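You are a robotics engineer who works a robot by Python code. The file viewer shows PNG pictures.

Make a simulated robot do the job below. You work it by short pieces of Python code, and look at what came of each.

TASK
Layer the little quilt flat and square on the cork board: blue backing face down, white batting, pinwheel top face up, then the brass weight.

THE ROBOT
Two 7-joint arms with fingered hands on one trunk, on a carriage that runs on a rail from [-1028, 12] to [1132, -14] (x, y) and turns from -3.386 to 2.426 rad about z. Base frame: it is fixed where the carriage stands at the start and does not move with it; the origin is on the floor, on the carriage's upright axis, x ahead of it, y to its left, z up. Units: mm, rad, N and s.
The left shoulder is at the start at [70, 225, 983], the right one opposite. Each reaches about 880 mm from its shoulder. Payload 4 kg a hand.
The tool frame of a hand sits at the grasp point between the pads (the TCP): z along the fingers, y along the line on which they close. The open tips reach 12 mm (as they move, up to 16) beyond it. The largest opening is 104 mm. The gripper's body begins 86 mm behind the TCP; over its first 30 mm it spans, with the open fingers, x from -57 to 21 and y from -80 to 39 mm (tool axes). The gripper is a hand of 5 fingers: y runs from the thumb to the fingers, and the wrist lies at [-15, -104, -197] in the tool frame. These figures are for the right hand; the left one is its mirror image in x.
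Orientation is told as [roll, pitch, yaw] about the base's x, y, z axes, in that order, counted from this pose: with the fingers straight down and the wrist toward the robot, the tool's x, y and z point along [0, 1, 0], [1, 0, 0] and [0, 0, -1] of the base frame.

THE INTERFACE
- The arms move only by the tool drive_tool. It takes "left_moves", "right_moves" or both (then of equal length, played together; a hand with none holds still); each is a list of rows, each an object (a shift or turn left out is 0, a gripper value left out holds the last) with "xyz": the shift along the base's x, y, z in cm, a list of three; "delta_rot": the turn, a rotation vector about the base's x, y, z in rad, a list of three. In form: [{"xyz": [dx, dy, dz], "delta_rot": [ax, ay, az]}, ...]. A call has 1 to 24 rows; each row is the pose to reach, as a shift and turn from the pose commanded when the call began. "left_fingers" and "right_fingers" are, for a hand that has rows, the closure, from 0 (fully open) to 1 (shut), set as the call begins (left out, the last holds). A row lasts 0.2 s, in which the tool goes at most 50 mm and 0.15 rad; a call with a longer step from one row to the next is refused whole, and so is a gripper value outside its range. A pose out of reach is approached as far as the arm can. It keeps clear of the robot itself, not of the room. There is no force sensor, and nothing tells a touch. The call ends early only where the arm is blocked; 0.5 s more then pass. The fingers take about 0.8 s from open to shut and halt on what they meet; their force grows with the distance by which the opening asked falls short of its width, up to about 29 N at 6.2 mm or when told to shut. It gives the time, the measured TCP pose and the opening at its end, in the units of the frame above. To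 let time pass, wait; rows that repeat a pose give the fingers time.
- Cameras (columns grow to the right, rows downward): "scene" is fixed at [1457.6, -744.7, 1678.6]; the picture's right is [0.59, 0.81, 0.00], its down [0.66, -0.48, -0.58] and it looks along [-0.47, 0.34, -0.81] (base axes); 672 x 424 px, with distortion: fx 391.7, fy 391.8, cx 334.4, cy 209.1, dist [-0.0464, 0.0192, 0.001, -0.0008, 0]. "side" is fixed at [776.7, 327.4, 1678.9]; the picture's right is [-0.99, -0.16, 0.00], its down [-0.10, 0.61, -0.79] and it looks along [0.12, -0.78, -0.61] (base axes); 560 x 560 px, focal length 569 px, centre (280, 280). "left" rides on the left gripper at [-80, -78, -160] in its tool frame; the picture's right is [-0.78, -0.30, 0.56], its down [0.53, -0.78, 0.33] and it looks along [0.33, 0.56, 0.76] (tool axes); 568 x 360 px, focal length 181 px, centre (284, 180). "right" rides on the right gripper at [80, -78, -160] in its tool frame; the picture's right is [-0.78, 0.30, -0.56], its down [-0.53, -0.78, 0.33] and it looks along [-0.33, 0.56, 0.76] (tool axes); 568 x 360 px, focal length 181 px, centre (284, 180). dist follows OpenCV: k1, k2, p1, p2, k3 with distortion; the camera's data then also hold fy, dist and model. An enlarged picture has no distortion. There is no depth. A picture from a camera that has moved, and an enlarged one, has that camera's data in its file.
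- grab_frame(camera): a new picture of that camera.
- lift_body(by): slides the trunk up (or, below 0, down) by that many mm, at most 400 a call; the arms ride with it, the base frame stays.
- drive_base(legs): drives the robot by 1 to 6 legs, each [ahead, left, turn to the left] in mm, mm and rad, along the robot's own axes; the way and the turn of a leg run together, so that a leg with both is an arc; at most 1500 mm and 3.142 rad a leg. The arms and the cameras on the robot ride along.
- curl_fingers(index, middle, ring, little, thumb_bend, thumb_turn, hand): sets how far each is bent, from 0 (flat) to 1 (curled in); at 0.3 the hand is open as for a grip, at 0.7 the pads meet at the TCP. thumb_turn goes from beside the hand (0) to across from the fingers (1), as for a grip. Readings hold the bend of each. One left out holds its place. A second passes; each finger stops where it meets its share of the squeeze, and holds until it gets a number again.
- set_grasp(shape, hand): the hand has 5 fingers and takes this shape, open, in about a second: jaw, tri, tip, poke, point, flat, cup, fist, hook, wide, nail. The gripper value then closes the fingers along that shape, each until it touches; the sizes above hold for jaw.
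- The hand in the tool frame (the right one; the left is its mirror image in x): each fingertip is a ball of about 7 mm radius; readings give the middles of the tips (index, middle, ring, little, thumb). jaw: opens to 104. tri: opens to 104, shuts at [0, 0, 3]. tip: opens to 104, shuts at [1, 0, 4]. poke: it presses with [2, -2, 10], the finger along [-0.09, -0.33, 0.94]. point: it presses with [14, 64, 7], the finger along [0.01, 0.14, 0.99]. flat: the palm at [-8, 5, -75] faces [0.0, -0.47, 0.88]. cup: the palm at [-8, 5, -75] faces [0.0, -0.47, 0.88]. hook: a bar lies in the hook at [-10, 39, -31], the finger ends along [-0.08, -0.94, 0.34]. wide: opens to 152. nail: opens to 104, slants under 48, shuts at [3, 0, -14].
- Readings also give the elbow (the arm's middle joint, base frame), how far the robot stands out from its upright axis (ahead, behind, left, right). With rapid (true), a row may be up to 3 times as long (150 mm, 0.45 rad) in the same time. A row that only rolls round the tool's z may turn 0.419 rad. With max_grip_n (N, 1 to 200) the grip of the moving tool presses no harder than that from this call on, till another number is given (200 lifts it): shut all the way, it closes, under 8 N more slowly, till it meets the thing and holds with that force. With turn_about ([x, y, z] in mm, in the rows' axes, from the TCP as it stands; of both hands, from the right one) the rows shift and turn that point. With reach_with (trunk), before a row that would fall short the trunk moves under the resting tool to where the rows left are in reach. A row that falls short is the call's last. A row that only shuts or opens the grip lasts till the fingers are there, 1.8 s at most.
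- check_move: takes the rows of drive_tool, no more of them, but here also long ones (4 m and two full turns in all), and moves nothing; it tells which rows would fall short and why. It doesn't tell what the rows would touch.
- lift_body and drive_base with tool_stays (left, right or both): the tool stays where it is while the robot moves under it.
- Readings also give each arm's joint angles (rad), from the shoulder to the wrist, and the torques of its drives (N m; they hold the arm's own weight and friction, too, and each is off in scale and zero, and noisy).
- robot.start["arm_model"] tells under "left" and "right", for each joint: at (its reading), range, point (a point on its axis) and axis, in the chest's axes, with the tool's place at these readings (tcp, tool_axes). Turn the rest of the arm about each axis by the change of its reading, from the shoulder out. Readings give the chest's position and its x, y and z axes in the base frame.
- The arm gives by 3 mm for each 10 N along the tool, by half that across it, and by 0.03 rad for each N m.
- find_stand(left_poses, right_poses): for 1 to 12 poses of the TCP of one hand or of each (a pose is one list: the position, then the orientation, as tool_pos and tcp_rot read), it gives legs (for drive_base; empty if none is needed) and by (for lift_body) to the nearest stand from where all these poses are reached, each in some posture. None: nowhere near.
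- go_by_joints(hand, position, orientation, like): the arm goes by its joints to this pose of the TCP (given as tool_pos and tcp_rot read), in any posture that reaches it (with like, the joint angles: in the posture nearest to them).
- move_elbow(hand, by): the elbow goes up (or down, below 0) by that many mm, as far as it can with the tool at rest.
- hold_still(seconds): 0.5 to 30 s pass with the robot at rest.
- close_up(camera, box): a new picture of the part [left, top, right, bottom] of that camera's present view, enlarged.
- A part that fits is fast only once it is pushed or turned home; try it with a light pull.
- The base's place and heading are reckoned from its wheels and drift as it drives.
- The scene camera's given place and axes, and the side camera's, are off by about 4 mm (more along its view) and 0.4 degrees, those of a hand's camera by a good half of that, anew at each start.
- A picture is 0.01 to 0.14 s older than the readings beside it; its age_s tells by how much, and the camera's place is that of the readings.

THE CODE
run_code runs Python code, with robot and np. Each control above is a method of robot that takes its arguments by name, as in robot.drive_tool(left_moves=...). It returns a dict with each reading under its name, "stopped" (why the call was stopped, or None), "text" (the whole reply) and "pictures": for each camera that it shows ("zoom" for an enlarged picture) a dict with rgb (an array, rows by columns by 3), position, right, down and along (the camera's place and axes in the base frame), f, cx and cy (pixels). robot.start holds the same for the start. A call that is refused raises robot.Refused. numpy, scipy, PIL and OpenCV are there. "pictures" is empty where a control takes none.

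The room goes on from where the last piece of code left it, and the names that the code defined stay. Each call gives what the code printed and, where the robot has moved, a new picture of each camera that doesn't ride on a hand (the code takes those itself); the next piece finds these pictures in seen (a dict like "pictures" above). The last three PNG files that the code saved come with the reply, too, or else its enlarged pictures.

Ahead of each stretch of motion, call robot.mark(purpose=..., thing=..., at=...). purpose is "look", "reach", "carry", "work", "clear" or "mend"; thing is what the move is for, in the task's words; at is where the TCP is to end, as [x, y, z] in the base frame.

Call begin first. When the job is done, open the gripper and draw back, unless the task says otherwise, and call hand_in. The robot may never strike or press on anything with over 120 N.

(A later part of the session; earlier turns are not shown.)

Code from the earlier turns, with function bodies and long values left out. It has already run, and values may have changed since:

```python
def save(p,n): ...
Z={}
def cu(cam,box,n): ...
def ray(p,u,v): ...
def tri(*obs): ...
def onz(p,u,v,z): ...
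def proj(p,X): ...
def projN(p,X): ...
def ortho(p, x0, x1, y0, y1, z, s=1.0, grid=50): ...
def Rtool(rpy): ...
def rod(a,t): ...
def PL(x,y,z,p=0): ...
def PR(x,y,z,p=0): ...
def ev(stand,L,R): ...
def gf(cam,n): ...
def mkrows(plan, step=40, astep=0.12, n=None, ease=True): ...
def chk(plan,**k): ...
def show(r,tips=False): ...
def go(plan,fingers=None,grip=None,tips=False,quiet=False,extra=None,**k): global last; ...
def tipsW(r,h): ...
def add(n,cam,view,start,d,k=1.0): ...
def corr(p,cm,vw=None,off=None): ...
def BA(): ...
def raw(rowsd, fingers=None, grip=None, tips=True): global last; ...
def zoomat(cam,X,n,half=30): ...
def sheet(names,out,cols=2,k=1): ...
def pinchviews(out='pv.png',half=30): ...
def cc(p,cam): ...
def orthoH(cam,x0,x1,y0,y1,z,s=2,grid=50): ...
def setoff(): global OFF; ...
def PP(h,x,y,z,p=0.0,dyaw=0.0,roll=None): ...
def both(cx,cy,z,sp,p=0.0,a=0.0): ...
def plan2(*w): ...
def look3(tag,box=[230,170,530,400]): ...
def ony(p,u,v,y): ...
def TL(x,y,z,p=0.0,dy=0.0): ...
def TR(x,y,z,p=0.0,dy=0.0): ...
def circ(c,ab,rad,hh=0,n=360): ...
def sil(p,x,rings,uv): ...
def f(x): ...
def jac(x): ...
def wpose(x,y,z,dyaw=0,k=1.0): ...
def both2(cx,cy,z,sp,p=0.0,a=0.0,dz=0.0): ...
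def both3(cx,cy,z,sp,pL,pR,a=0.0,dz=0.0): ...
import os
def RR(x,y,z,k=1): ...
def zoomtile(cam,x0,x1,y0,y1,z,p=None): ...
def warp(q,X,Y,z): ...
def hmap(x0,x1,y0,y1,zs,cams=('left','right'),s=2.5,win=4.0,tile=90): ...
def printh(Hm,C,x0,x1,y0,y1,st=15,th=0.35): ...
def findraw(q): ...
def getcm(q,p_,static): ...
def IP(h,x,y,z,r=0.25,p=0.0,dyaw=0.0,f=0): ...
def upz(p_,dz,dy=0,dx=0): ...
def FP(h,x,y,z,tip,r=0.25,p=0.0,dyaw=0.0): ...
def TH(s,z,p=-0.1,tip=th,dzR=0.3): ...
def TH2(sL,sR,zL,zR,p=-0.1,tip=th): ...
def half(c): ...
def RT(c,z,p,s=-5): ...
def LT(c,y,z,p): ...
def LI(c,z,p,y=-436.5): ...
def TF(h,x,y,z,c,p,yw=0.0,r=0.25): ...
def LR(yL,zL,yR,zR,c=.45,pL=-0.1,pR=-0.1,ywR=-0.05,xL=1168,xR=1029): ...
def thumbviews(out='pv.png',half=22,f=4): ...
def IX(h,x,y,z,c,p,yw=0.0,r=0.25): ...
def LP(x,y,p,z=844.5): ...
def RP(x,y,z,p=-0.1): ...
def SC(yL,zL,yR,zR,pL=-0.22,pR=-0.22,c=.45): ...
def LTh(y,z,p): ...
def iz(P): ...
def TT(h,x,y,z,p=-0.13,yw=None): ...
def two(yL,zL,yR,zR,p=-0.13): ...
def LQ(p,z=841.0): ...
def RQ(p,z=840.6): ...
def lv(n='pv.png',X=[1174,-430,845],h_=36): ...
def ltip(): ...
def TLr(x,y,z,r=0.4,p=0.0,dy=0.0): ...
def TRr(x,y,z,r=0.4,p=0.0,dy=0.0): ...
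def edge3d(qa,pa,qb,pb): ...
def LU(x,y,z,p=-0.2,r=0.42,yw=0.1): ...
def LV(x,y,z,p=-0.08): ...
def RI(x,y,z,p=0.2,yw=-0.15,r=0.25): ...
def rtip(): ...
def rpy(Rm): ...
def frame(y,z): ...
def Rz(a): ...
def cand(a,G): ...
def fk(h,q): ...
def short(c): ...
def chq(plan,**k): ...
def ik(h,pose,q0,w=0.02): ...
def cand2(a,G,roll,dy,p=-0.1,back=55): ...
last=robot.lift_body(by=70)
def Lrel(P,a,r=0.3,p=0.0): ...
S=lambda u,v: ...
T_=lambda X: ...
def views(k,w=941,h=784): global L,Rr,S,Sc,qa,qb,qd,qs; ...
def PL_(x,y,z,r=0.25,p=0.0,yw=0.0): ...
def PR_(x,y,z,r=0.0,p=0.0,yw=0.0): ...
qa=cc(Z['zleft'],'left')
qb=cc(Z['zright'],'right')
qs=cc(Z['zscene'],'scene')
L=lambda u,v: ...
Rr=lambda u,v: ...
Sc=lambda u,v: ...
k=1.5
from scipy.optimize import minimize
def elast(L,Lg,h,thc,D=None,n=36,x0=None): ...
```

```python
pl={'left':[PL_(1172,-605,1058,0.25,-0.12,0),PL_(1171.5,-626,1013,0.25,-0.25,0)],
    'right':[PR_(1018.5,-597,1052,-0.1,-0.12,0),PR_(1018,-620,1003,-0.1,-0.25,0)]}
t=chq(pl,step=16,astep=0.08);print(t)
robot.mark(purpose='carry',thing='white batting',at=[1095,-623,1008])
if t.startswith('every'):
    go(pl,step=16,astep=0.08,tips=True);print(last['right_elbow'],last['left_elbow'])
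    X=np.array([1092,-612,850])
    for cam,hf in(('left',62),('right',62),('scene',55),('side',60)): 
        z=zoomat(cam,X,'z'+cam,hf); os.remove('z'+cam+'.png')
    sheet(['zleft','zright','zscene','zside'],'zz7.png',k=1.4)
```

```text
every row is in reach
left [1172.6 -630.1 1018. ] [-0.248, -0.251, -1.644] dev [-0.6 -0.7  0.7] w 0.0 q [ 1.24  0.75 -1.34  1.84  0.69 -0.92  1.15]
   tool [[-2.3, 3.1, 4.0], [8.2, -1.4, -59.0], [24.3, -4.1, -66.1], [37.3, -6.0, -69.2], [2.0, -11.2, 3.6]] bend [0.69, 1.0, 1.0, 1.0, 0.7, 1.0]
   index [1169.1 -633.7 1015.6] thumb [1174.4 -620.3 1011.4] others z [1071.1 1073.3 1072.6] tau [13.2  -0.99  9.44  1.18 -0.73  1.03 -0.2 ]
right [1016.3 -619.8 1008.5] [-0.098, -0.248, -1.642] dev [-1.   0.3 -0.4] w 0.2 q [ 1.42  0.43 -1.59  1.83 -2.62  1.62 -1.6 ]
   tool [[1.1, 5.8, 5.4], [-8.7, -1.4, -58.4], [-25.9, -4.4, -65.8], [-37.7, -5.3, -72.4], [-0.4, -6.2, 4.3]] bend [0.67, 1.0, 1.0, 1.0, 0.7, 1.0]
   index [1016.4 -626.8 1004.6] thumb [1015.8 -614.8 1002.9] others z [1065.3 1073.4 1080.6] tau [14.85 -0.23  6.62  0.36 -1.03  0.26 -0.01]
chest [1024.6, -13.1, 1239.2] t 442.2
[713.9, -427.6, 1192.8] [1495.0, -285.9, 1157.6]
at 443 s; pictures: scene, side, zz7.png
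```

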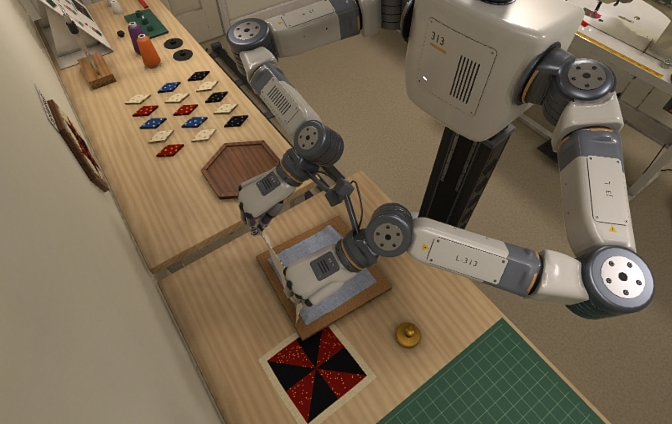

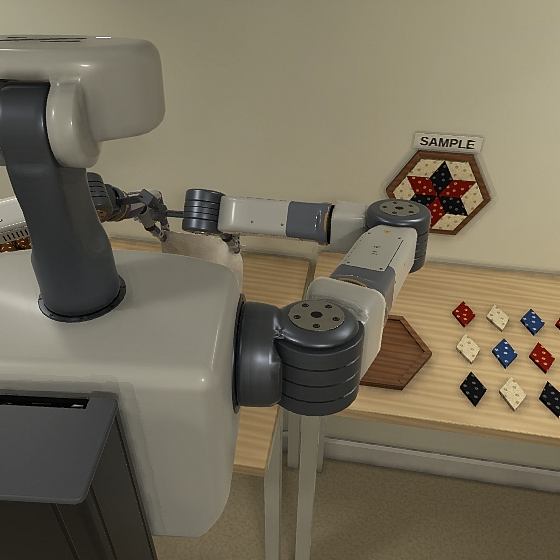

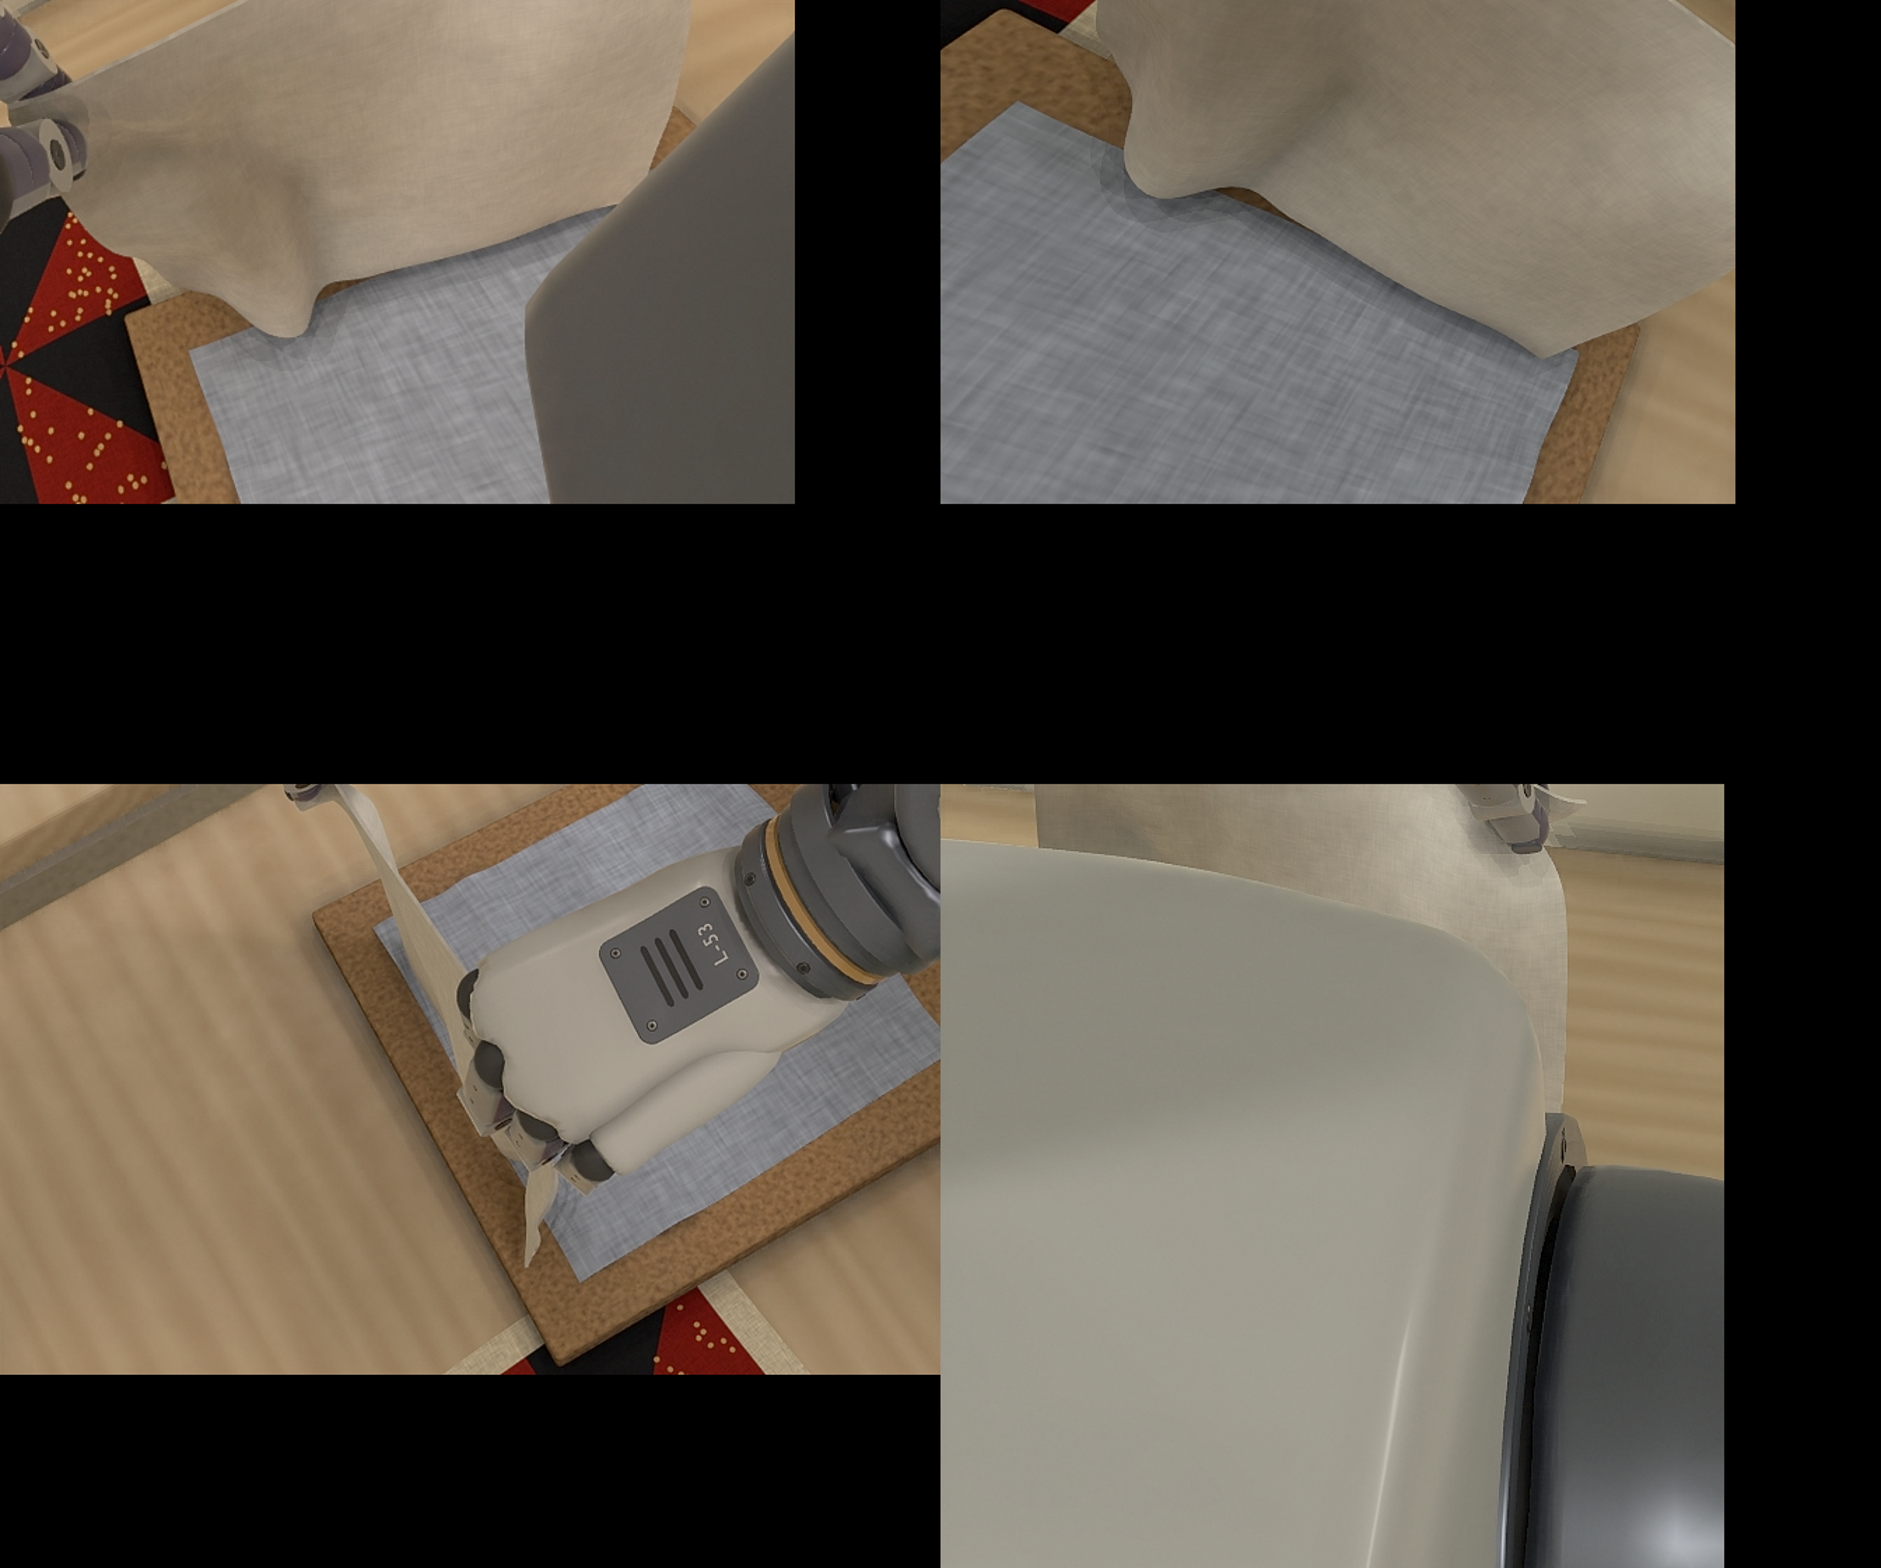

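```python
views(1.4)
print('B',tri(L(620,203),Rr(1541,358)),tri(Sc(396,915),Rr(1541,358)))
print('bump',tri(L(292,337),Rr(1160,198)));print('valley',tri(L(322,286),Rr(1240,186)))
print('A',[onz(qs,526/1.4,(1268-784)/1.4,z) for z in(840,846,852)])
print('blue FL',onz(qa,189/1.4,351/1.4,833),onz(qb,(1017-941)/1.4,101/1.4,833),onz(qs,581/1.4,(1281-784)/1.4,833))
print('blue FR',tri(Rr(1578,351),Sc(373,928)))
for z in(840,845): print(z,[onz(qb,(u-941)/1.4,v/1.4,z) for u,v in[(1300,220),(1380,272),(1460,313),(1541,358)]],[onz(qa,u/1.4,v/1.4,z) for u,v in[(400,269),(480,249),(560,222)]])
```

```text
B (array([ 979.1, -627.4,  751.1]), [1.4, 1.4]) (array([1011.3, -599.3,  857. ]), [5.9, 5.9])
bump (array([1145.1, -621.9,  801. ]), [1.2, 1.2])
valley (array([1126.1, -613.4,  862. ]), [0.2, 0.2])
A [array([1168.8, -638.9,  840. ]), array([1170.8, -639.7,  846. ]), array([1172.9, -640.5,  852. ])]
blue FL [1185.9 -623.1  833. ] [1186.9 -624.7  833. ] [1184.4 -622.6  833. ]
blue FR (array([ 995.9, -609.2,  838.8]), [1.2, 1.2])
840 [array([1106.1, -618.3,  840. ]), array([1076.1, -611.4,  840. ]), array([1045.4, -607.4,  840. ]), array([1010.9, -601.8,  840. ])] [array([1095.4, -613.8,  840. ]), array([1066.1, -607.8,  840. ]), array([1036.4, -604.3,  840. ])]
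845 [array([1106.4, -616.5,  845. ]), array([1076.8, -609.7,  845. ]), array([1046.6, -605.8,  845. ]), array([1012.8, -600.3,  845. ])] [array([1096.2, -612.2,  845. ]), array([1067.3, -606.3,  845. ]), array([1038. , -602.8,  845. ])]
at 443 s; pictures: none, as the robot has not moved
```

```python
def lay(yL,zL,yR,zR,xL,xR,p,rR=-0.1): return PL_(xL,yL,zL,0.25,p,0),PR_(xR,yR,zR,rR,p,0)
rows=[lay(-629,1013,-623,1003.5,1166,1012.5,-0.25),lay(-631.5,1011,-625.5,1002,1162,1008.5,-0.25),lay(-631.5,1007,-625.5,998,1161.5,1008,-0.25),lay(-631,1003,-625,994,1161.5,1008,-0.25),lay(-628,1001,-622,992,1161.7,1008.2,-0.25)]
raw({'left':[r_[0] for r_ in rows],'right':[r_[1] for r_ in rows]},tips=False)
X=np.array([1092,-612,850])
for cam,hf in(('left',62),('right',62),('scene',55)): 
    z=zoomat(cam,X,'z'+cam,hf); os.remove('z'+cam+'.png')
sheet(['zleft','zright','zscene'],'zz8.png',k=1.4)
```

```text
left [1163.2 -631.6 1006. ] [-0.25, -0.25, -1.642] dev [-0.2 -0.2  0.7] w 0.0 q [ 1.21  0.72 -1.34  1.82  0.66 -0.92  1.16]
right [1008.2 -622.3  996.4] [-0.098, -0.246, -1.642] dev [ 0.7 -0.2 -1.5] w 0.2 q [ 1.4   0.46 -1.6   1.83 -2.64  1.59 -1.59]
chest [1024.7, -13.1, 1239.1] t 444.0
at 444 s; pictures: scene, side, zz8.png
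```

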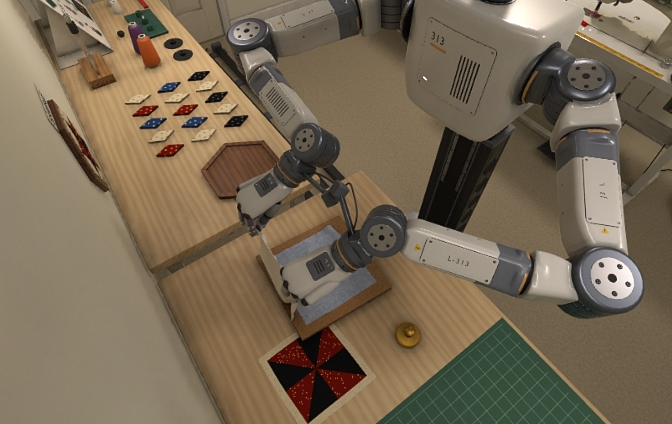

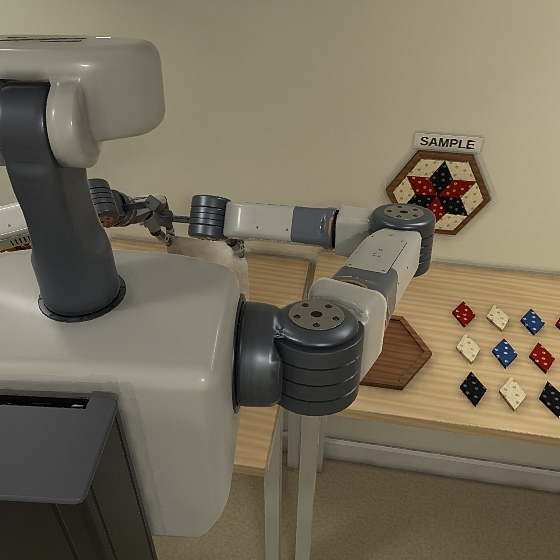

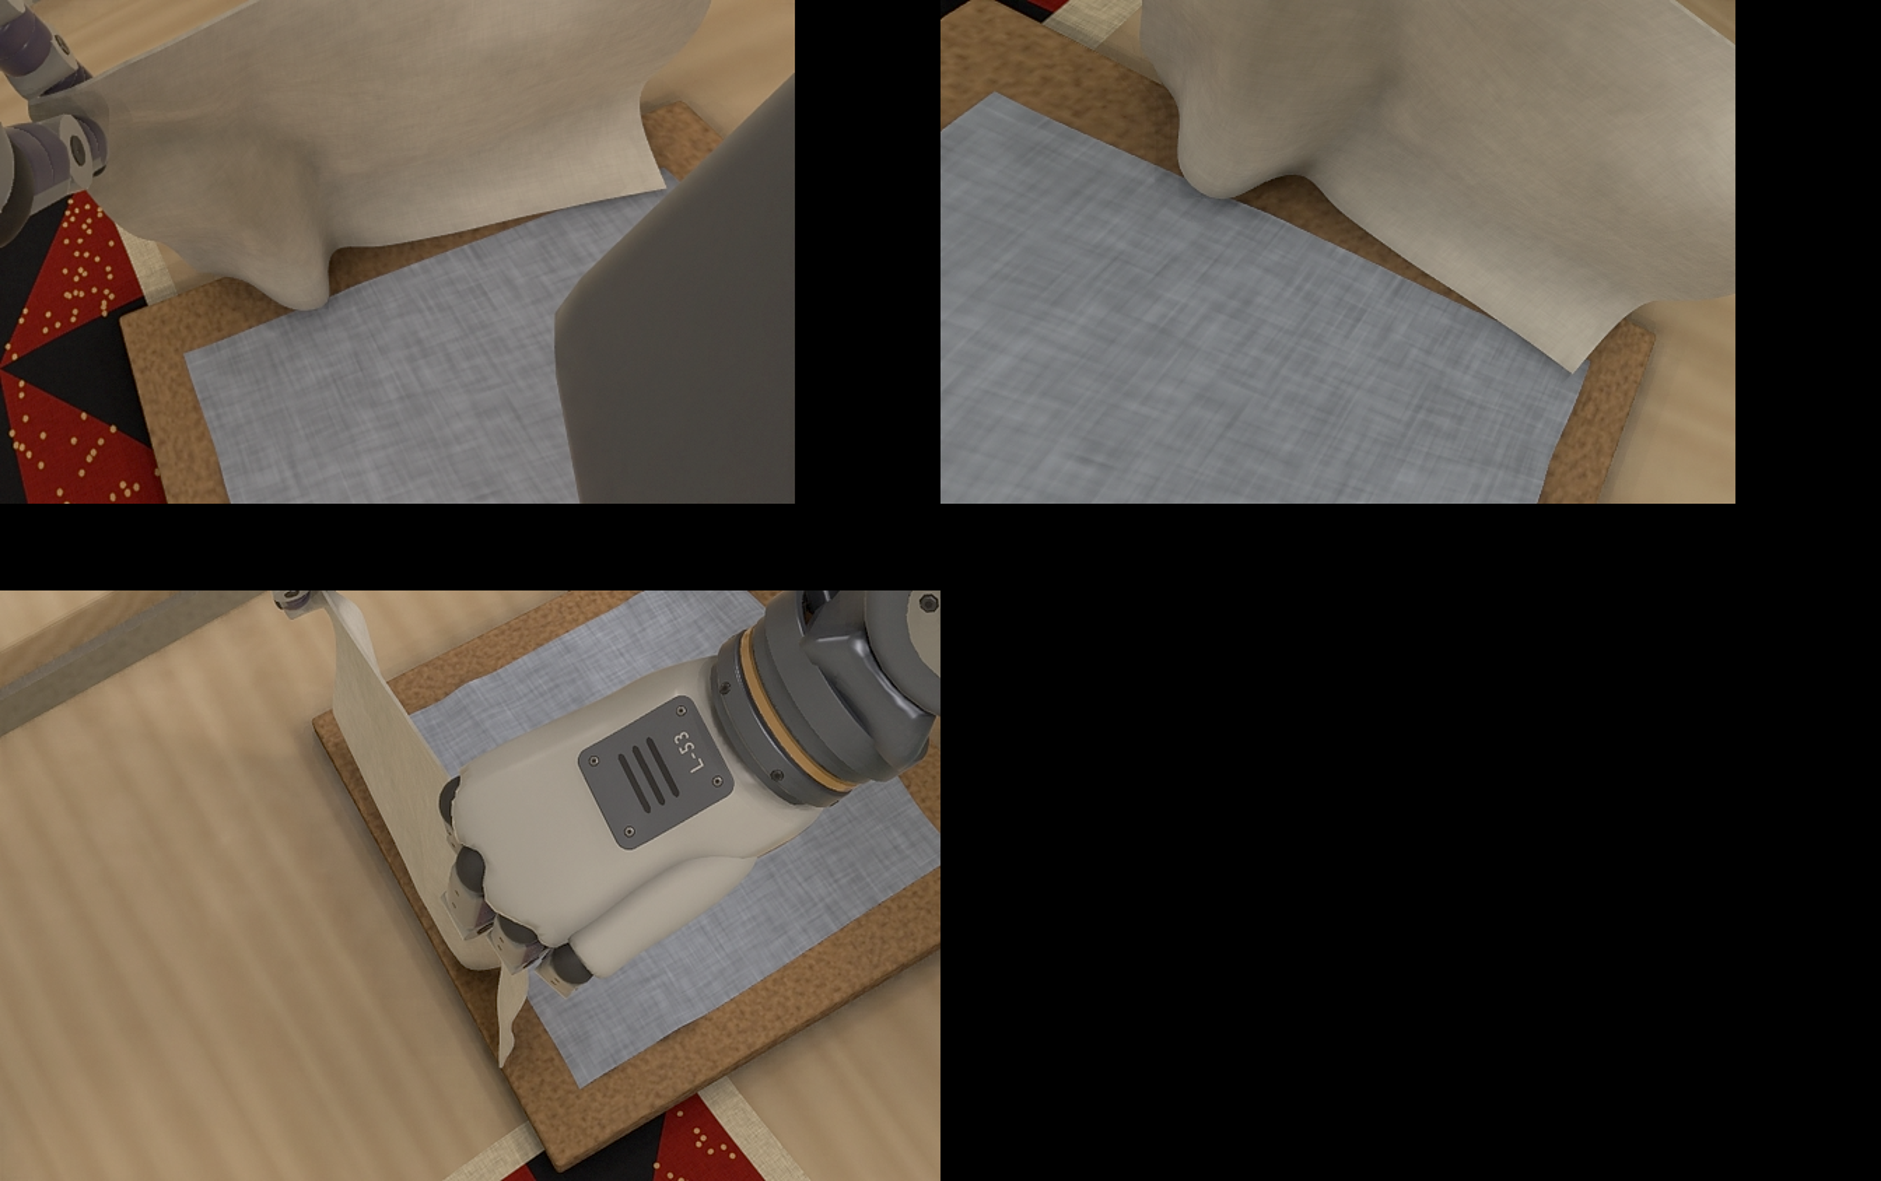

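```python
robot.mark(purpose='mend',thing='white batting',at=[1085,-626,1008])
rows=[lay(-629,1006,-623,999,1161.7,1008.2,-0.22),lay(-631,1010,-625,1004,1162,1008.5,-0.17),lay(-632,1011,-626.5,1005,1162.5,1009,-0.1),lay(-632,1010,-626.5,1004,1162.5,1009,-0.08)]
raw({'left':[r_[0] for r_ in rows],'right':[r_[1] for r_ in rows]},tips=False)
X=np.array([1092,-612,850])
for cam,hf in(('left',62),('right',62),('scene',55)): 
    z=zoomat(cam,X,'z'+cam,hf); os.remove('z'+cam+'.png')
sheet(['zleft','zright','zscene'],'zz9.png',k=1.4)
```

```text
left [1163.6 -635.5 1013.5] [-0.253, -0.083, -1.641] dev [-0.5  0.6 -0.2] w 0.0 q [ 1.3   0.66 -1.34  1.71  0.93 -1.01  1.02]
right [1007.  -628.2 1010.1] [-0.103, -0.078, -1.64] dev [-1.3 -0.9  0.1] w 0.2 q [ 1.44  0.44 -1.53  1.72 -2.42  1.58 -1.73]
chest [1024.7, -13.3, 1239.1] t 445.3
at 446 s; pictures: scene, side, zz9.png
```

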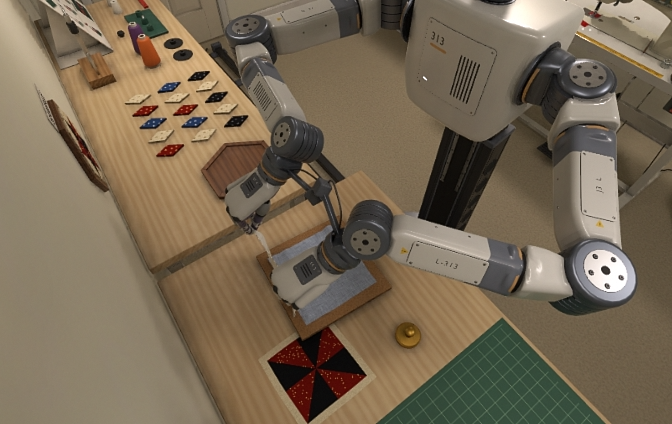

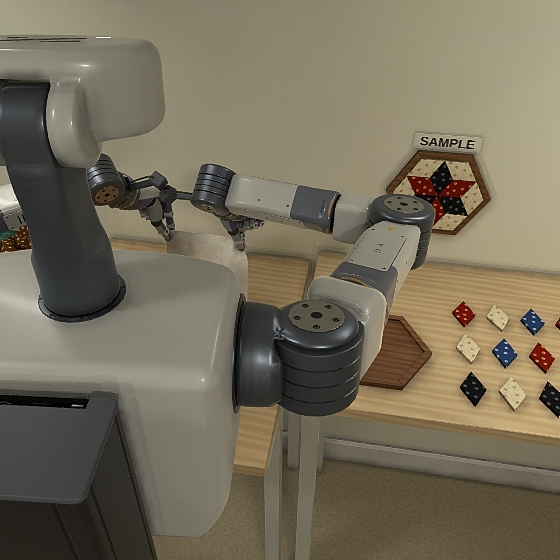

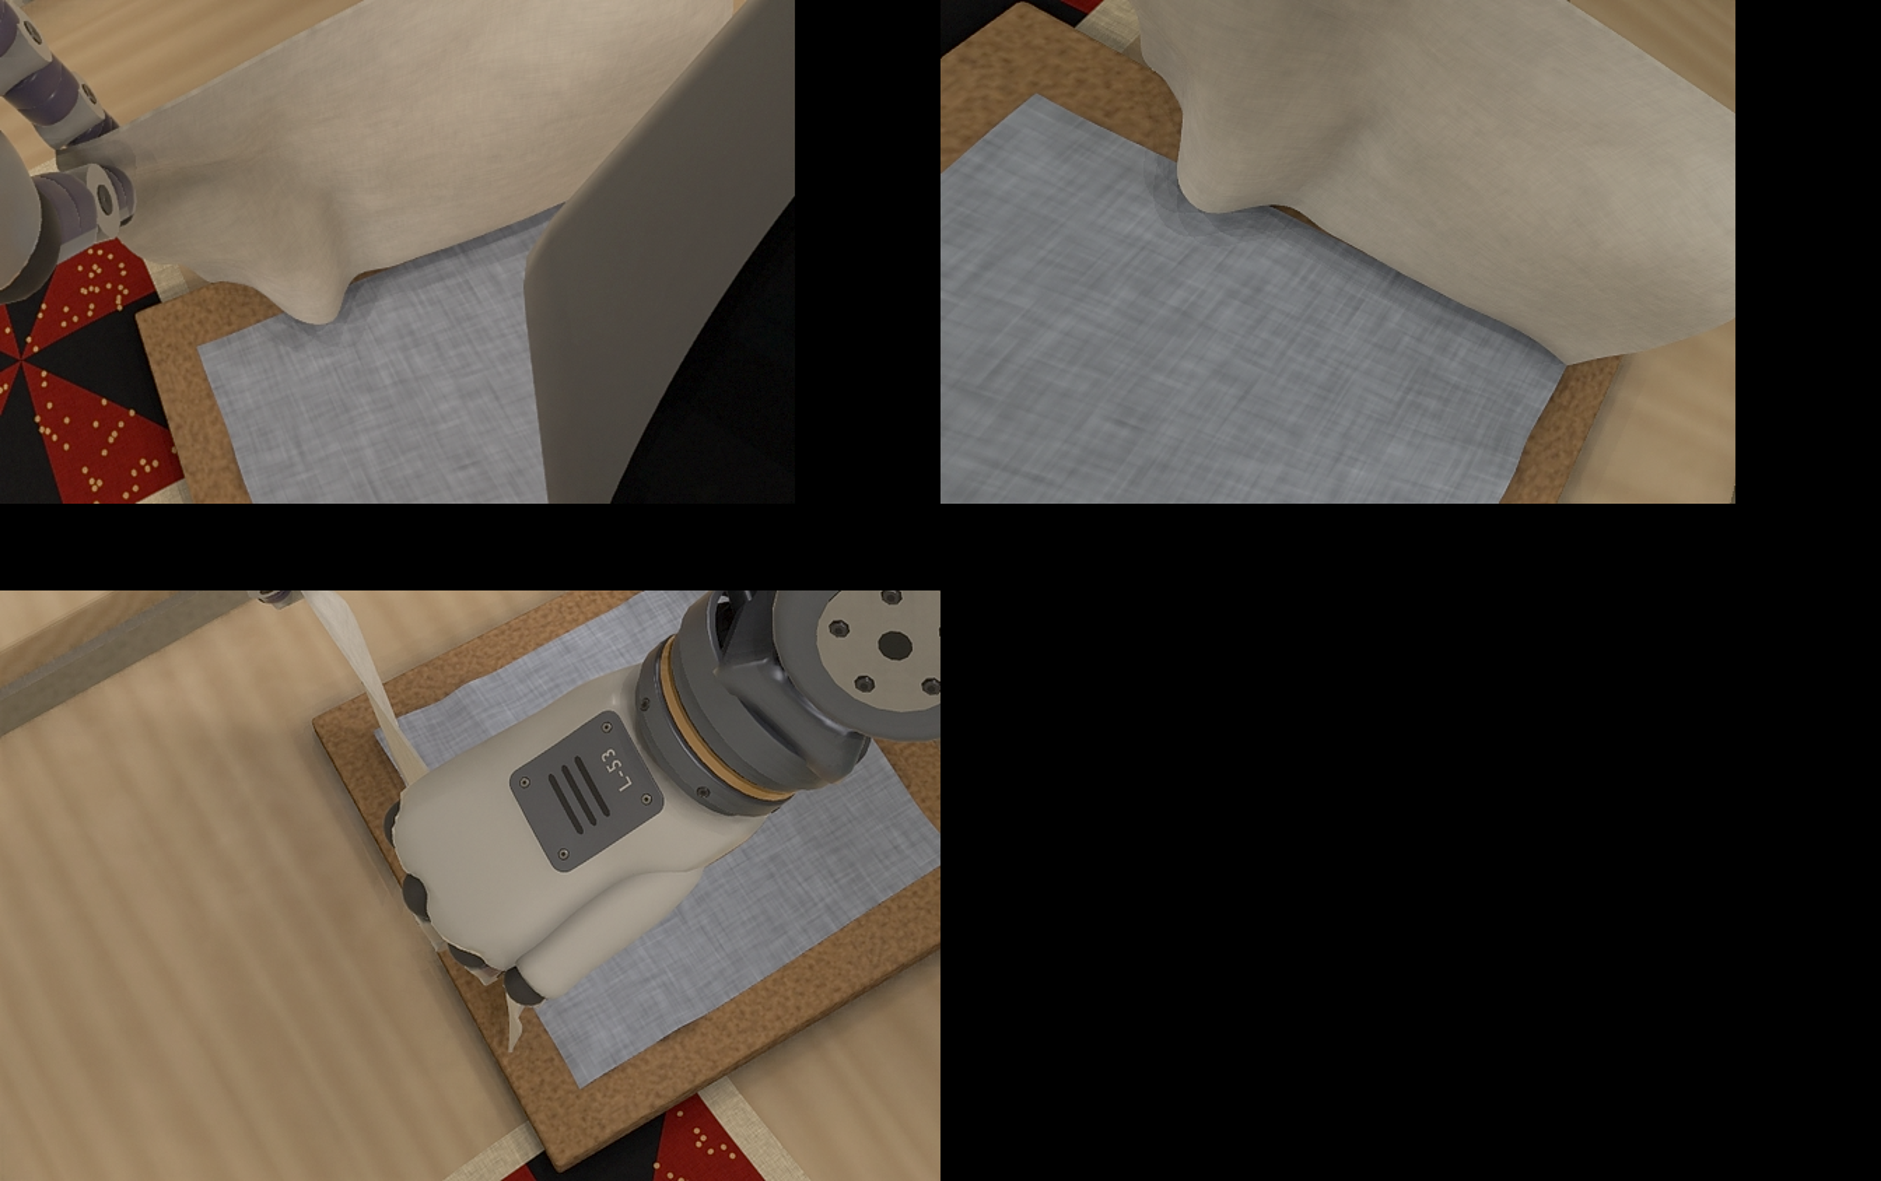

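```python
qb=cc(Z['zright'],'right');qa=cc(Z['zleft'],'left')
print([onz(qb,(u-941)/1.4,v/1.4,841) for u,v in[(1210,213),(1283,205),(1350,238),(1430,283),(1510,322),(1567,365)]])
robot.mark(purpose='carry',thing='white batting',at=[1104,-445,862])
def lrow(dy,dzL,dzR,p): return lay(-632+dy,1010+dzL,-626.5+dy*1.03,1004+dzR,1162.5+0.09*dy,1009+0.09*dy,p)
rows=[lrow(0,-3,-3,-0.08),lrow(1,-6,-6,-0.06),lrow(6,-8.5,-8,0.0),lrow(16,-10,-9,0.06),lrow(30,-11,-10,0.1),lrow(46,-12.5,-11.5,0.12),lrow(60,-15,-13.5,0.12),lrow(68,-17,-15.5,0.12)]
raw({'left':[r_[0] for r_ in rows],'right':[r_[1] for r_ in rows]},tips=False)
X=np.array([1092,-600,850])
for cam,hf in(('left',70),('right',70),('scene',55)): 
    z=zoomat(cam,X,'z'+cam,hf); os.remove('z'+cam+'.png')
sheet(['zleft','zright','zscene'],'zz10.png',k=1.4)
```

```text
[array([1129.7, -607.9,  841. ]), array([1113.7, -618.7,  841. ]), array([1090.1, -616.9,  841. ]), array([1058.5, -612.7,  841. ]), array([1025. , -610.2,  841. ]), array([ 996.6, -602.9,  841. ])]
left [1170.8 -568.2  995.4] [-0.249, 0.115, -1.643] dev [ 0.6  0.6 -0.5] w 0.0 q [ 1.3   0.73 -1.36  1.83  1.08 -1.15  1.06]
right [1015.6 -559.6  993.6] [-0.098, 0.123, -1.641] dev [ 1.3 -1.4 -0.9] w 0.2 q [ 1.41  0.45 -1.49  1.82 -2.24  1.67 -1.69]
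chest [1024.7, -13.3, 1239.0] t 447.8
at 448 s; pictures: scene, side, zz10.png
```

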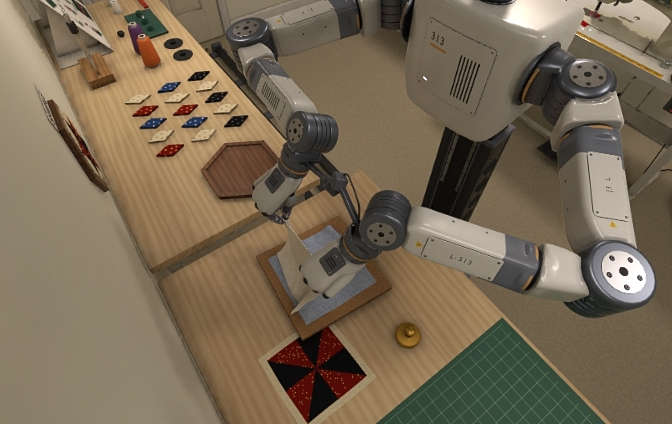

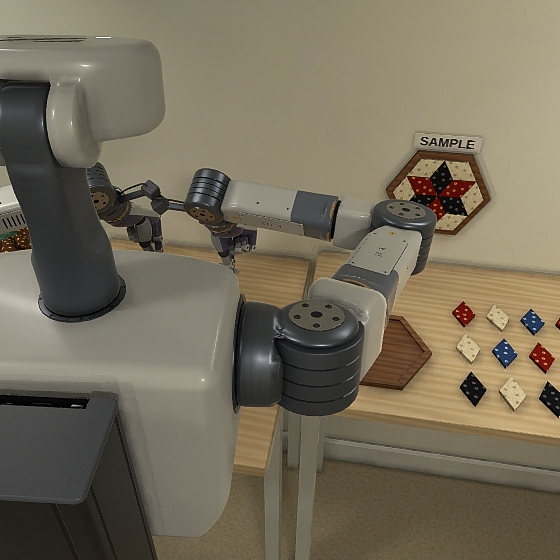

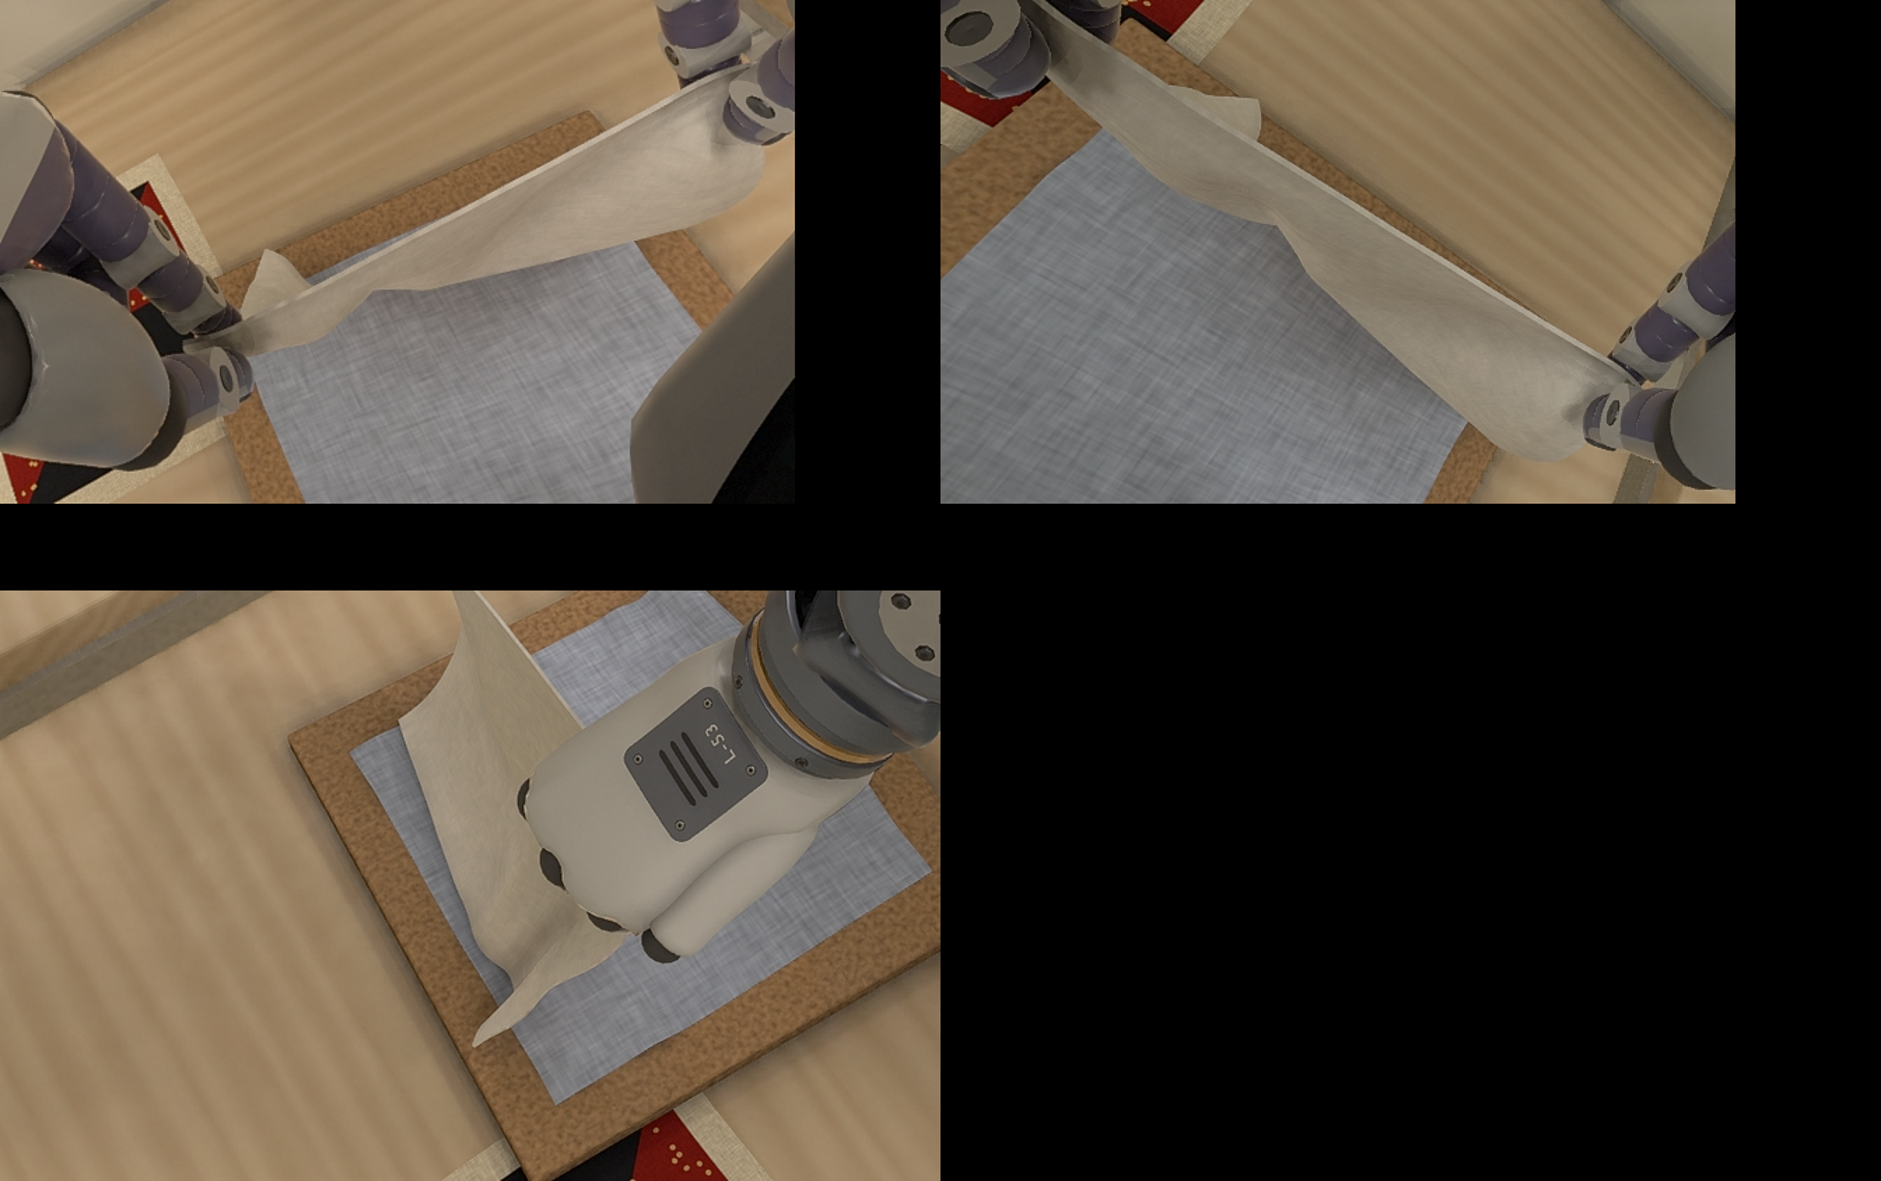

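```python
sheet([orthoH('scene',970,1220,-660,-540,836,5,10)],'o.png',cols=1)
```

```text
at 448 s; pictures: o.png
```

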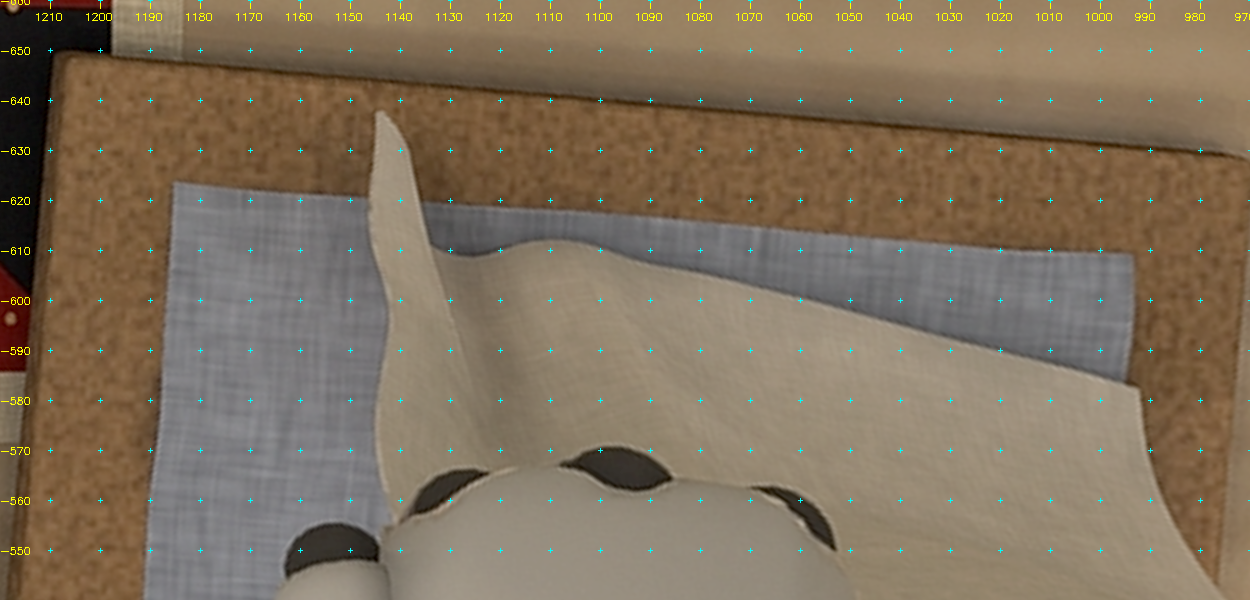

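View /workdir/runs/start0/o.png

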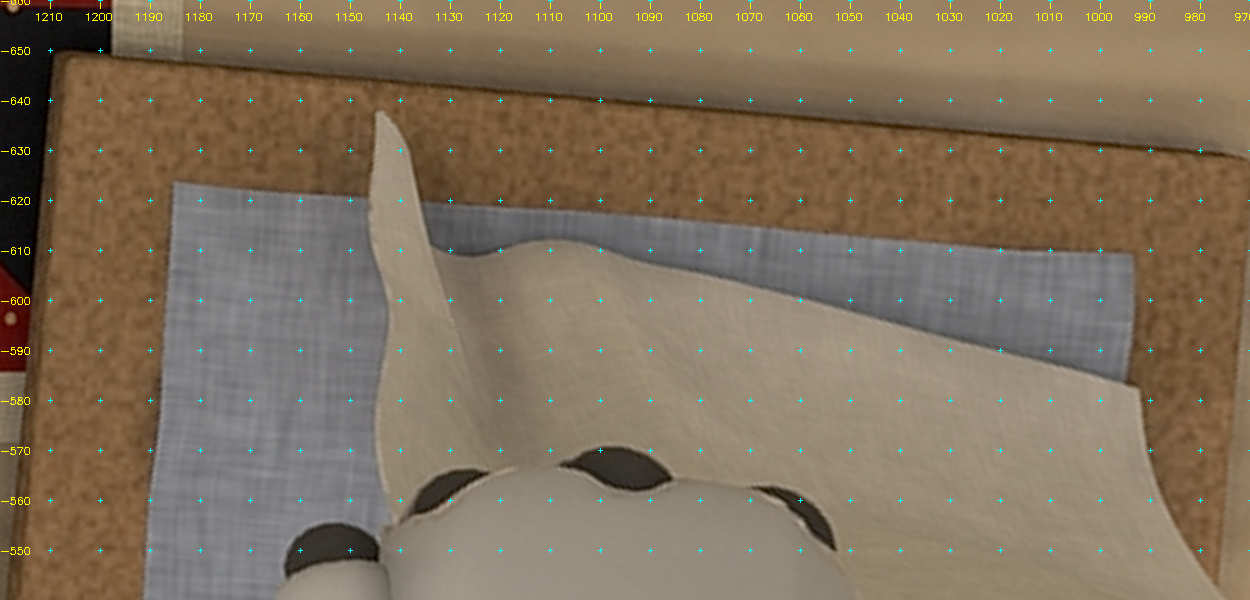

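```python
robot.mark(purpose='mend',thing='white batting',at=[1090,-560,992])
def lrow(dy,dzL,dzR,p,dyR=None): 
    dyR=dy if dyR is None else dyR
    return lay(-636+dy,1010+dzL,-629.5+dyR*1.03,1004+dzR,1166+0.075*dy,1012.5+0.075*dyR,p)
up=[lrow(56,-12,-11,0.08),lrow(36,-8,-6,0.0,38),lrow(16,-4,-1,-0.06,22),lrow(4,1,3,-0.08,8),lrow(0,2,3,-0.08),lrow(0,1,1.5,-0.08)]
raw({'left':[r_[0] for r_ in up],'right':[r_[1] for r_ in up]},tips=False)
X=np.array([1092,-612,850])
for cam,hf in(('left',62),('right',62)): 
    z=zoomat(cam,X,'z'+cam,hf); os.remove('z'+cam+'.png')
sheet(['zleft','zright'],'zz11.png',k=1.4)
```

```text
left [1166.3 -640.2 1016.4] [-0.249, -0.08, -1.636] dev [-1.3 -0.1  1.7] w 0.0 q [ 1.32  0.66 -1.35  1.69  0.94 -1.01  1.02]
right [1011.6 -631.3 1010.4] [-0.103, -0.075, -1.64] dev [-0.2 -1.  -1.1] w 0.2 q [ 1.45  0.43 -1.53  1.71 -2.41  1.57 -1.74]
chest [1024.4, -12.1, 1238.6] t 449.5
at 450 s; pictures: scene, side, zz11.png
```

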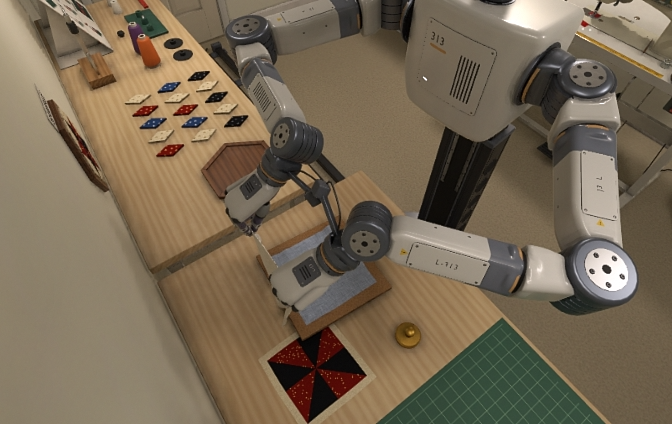

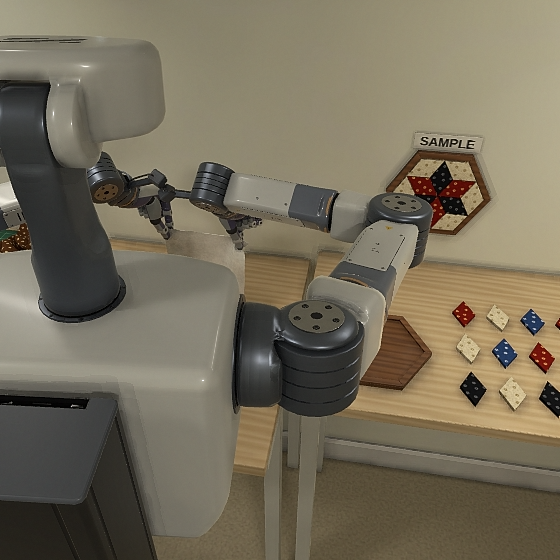

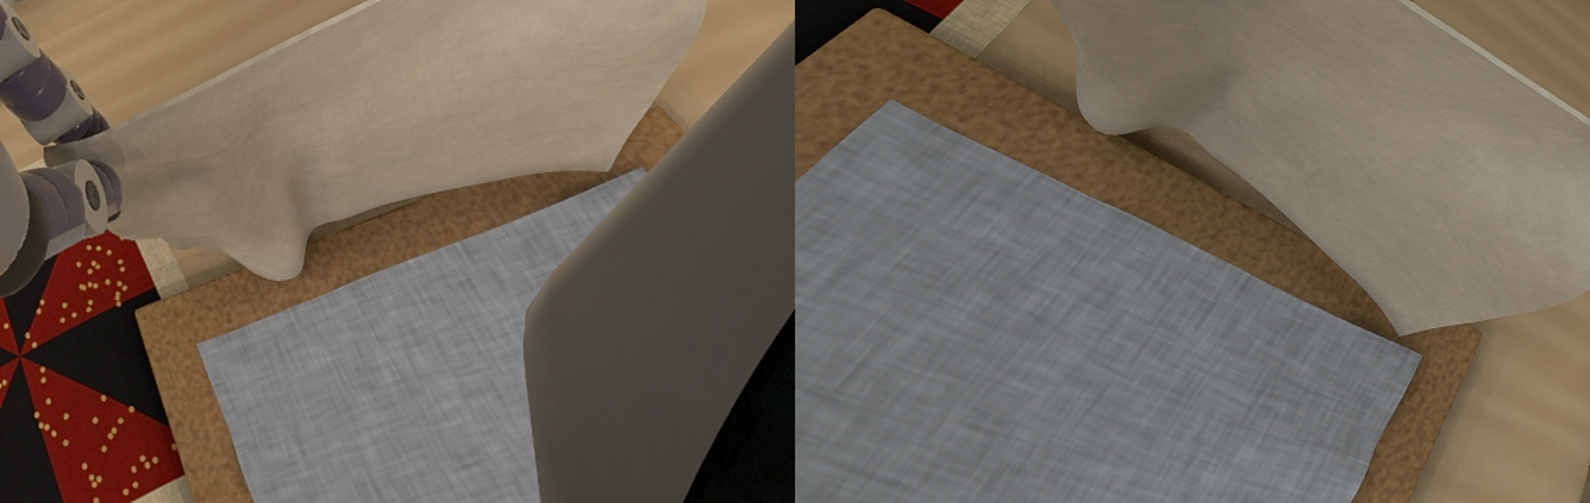

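```python
X=np.array([1092,-622,850])
for cam,hf in(('left',62),('right',62),('scene',55)): 
    z=zoomat(cam,X,'z'+cam,hf); os.remove('z'+cam+'.png')
sheet(['zleft','zright','zscene'],'zz12.png',k=1.4)
```

```text
at 450 s; pictures: zz12.png
```

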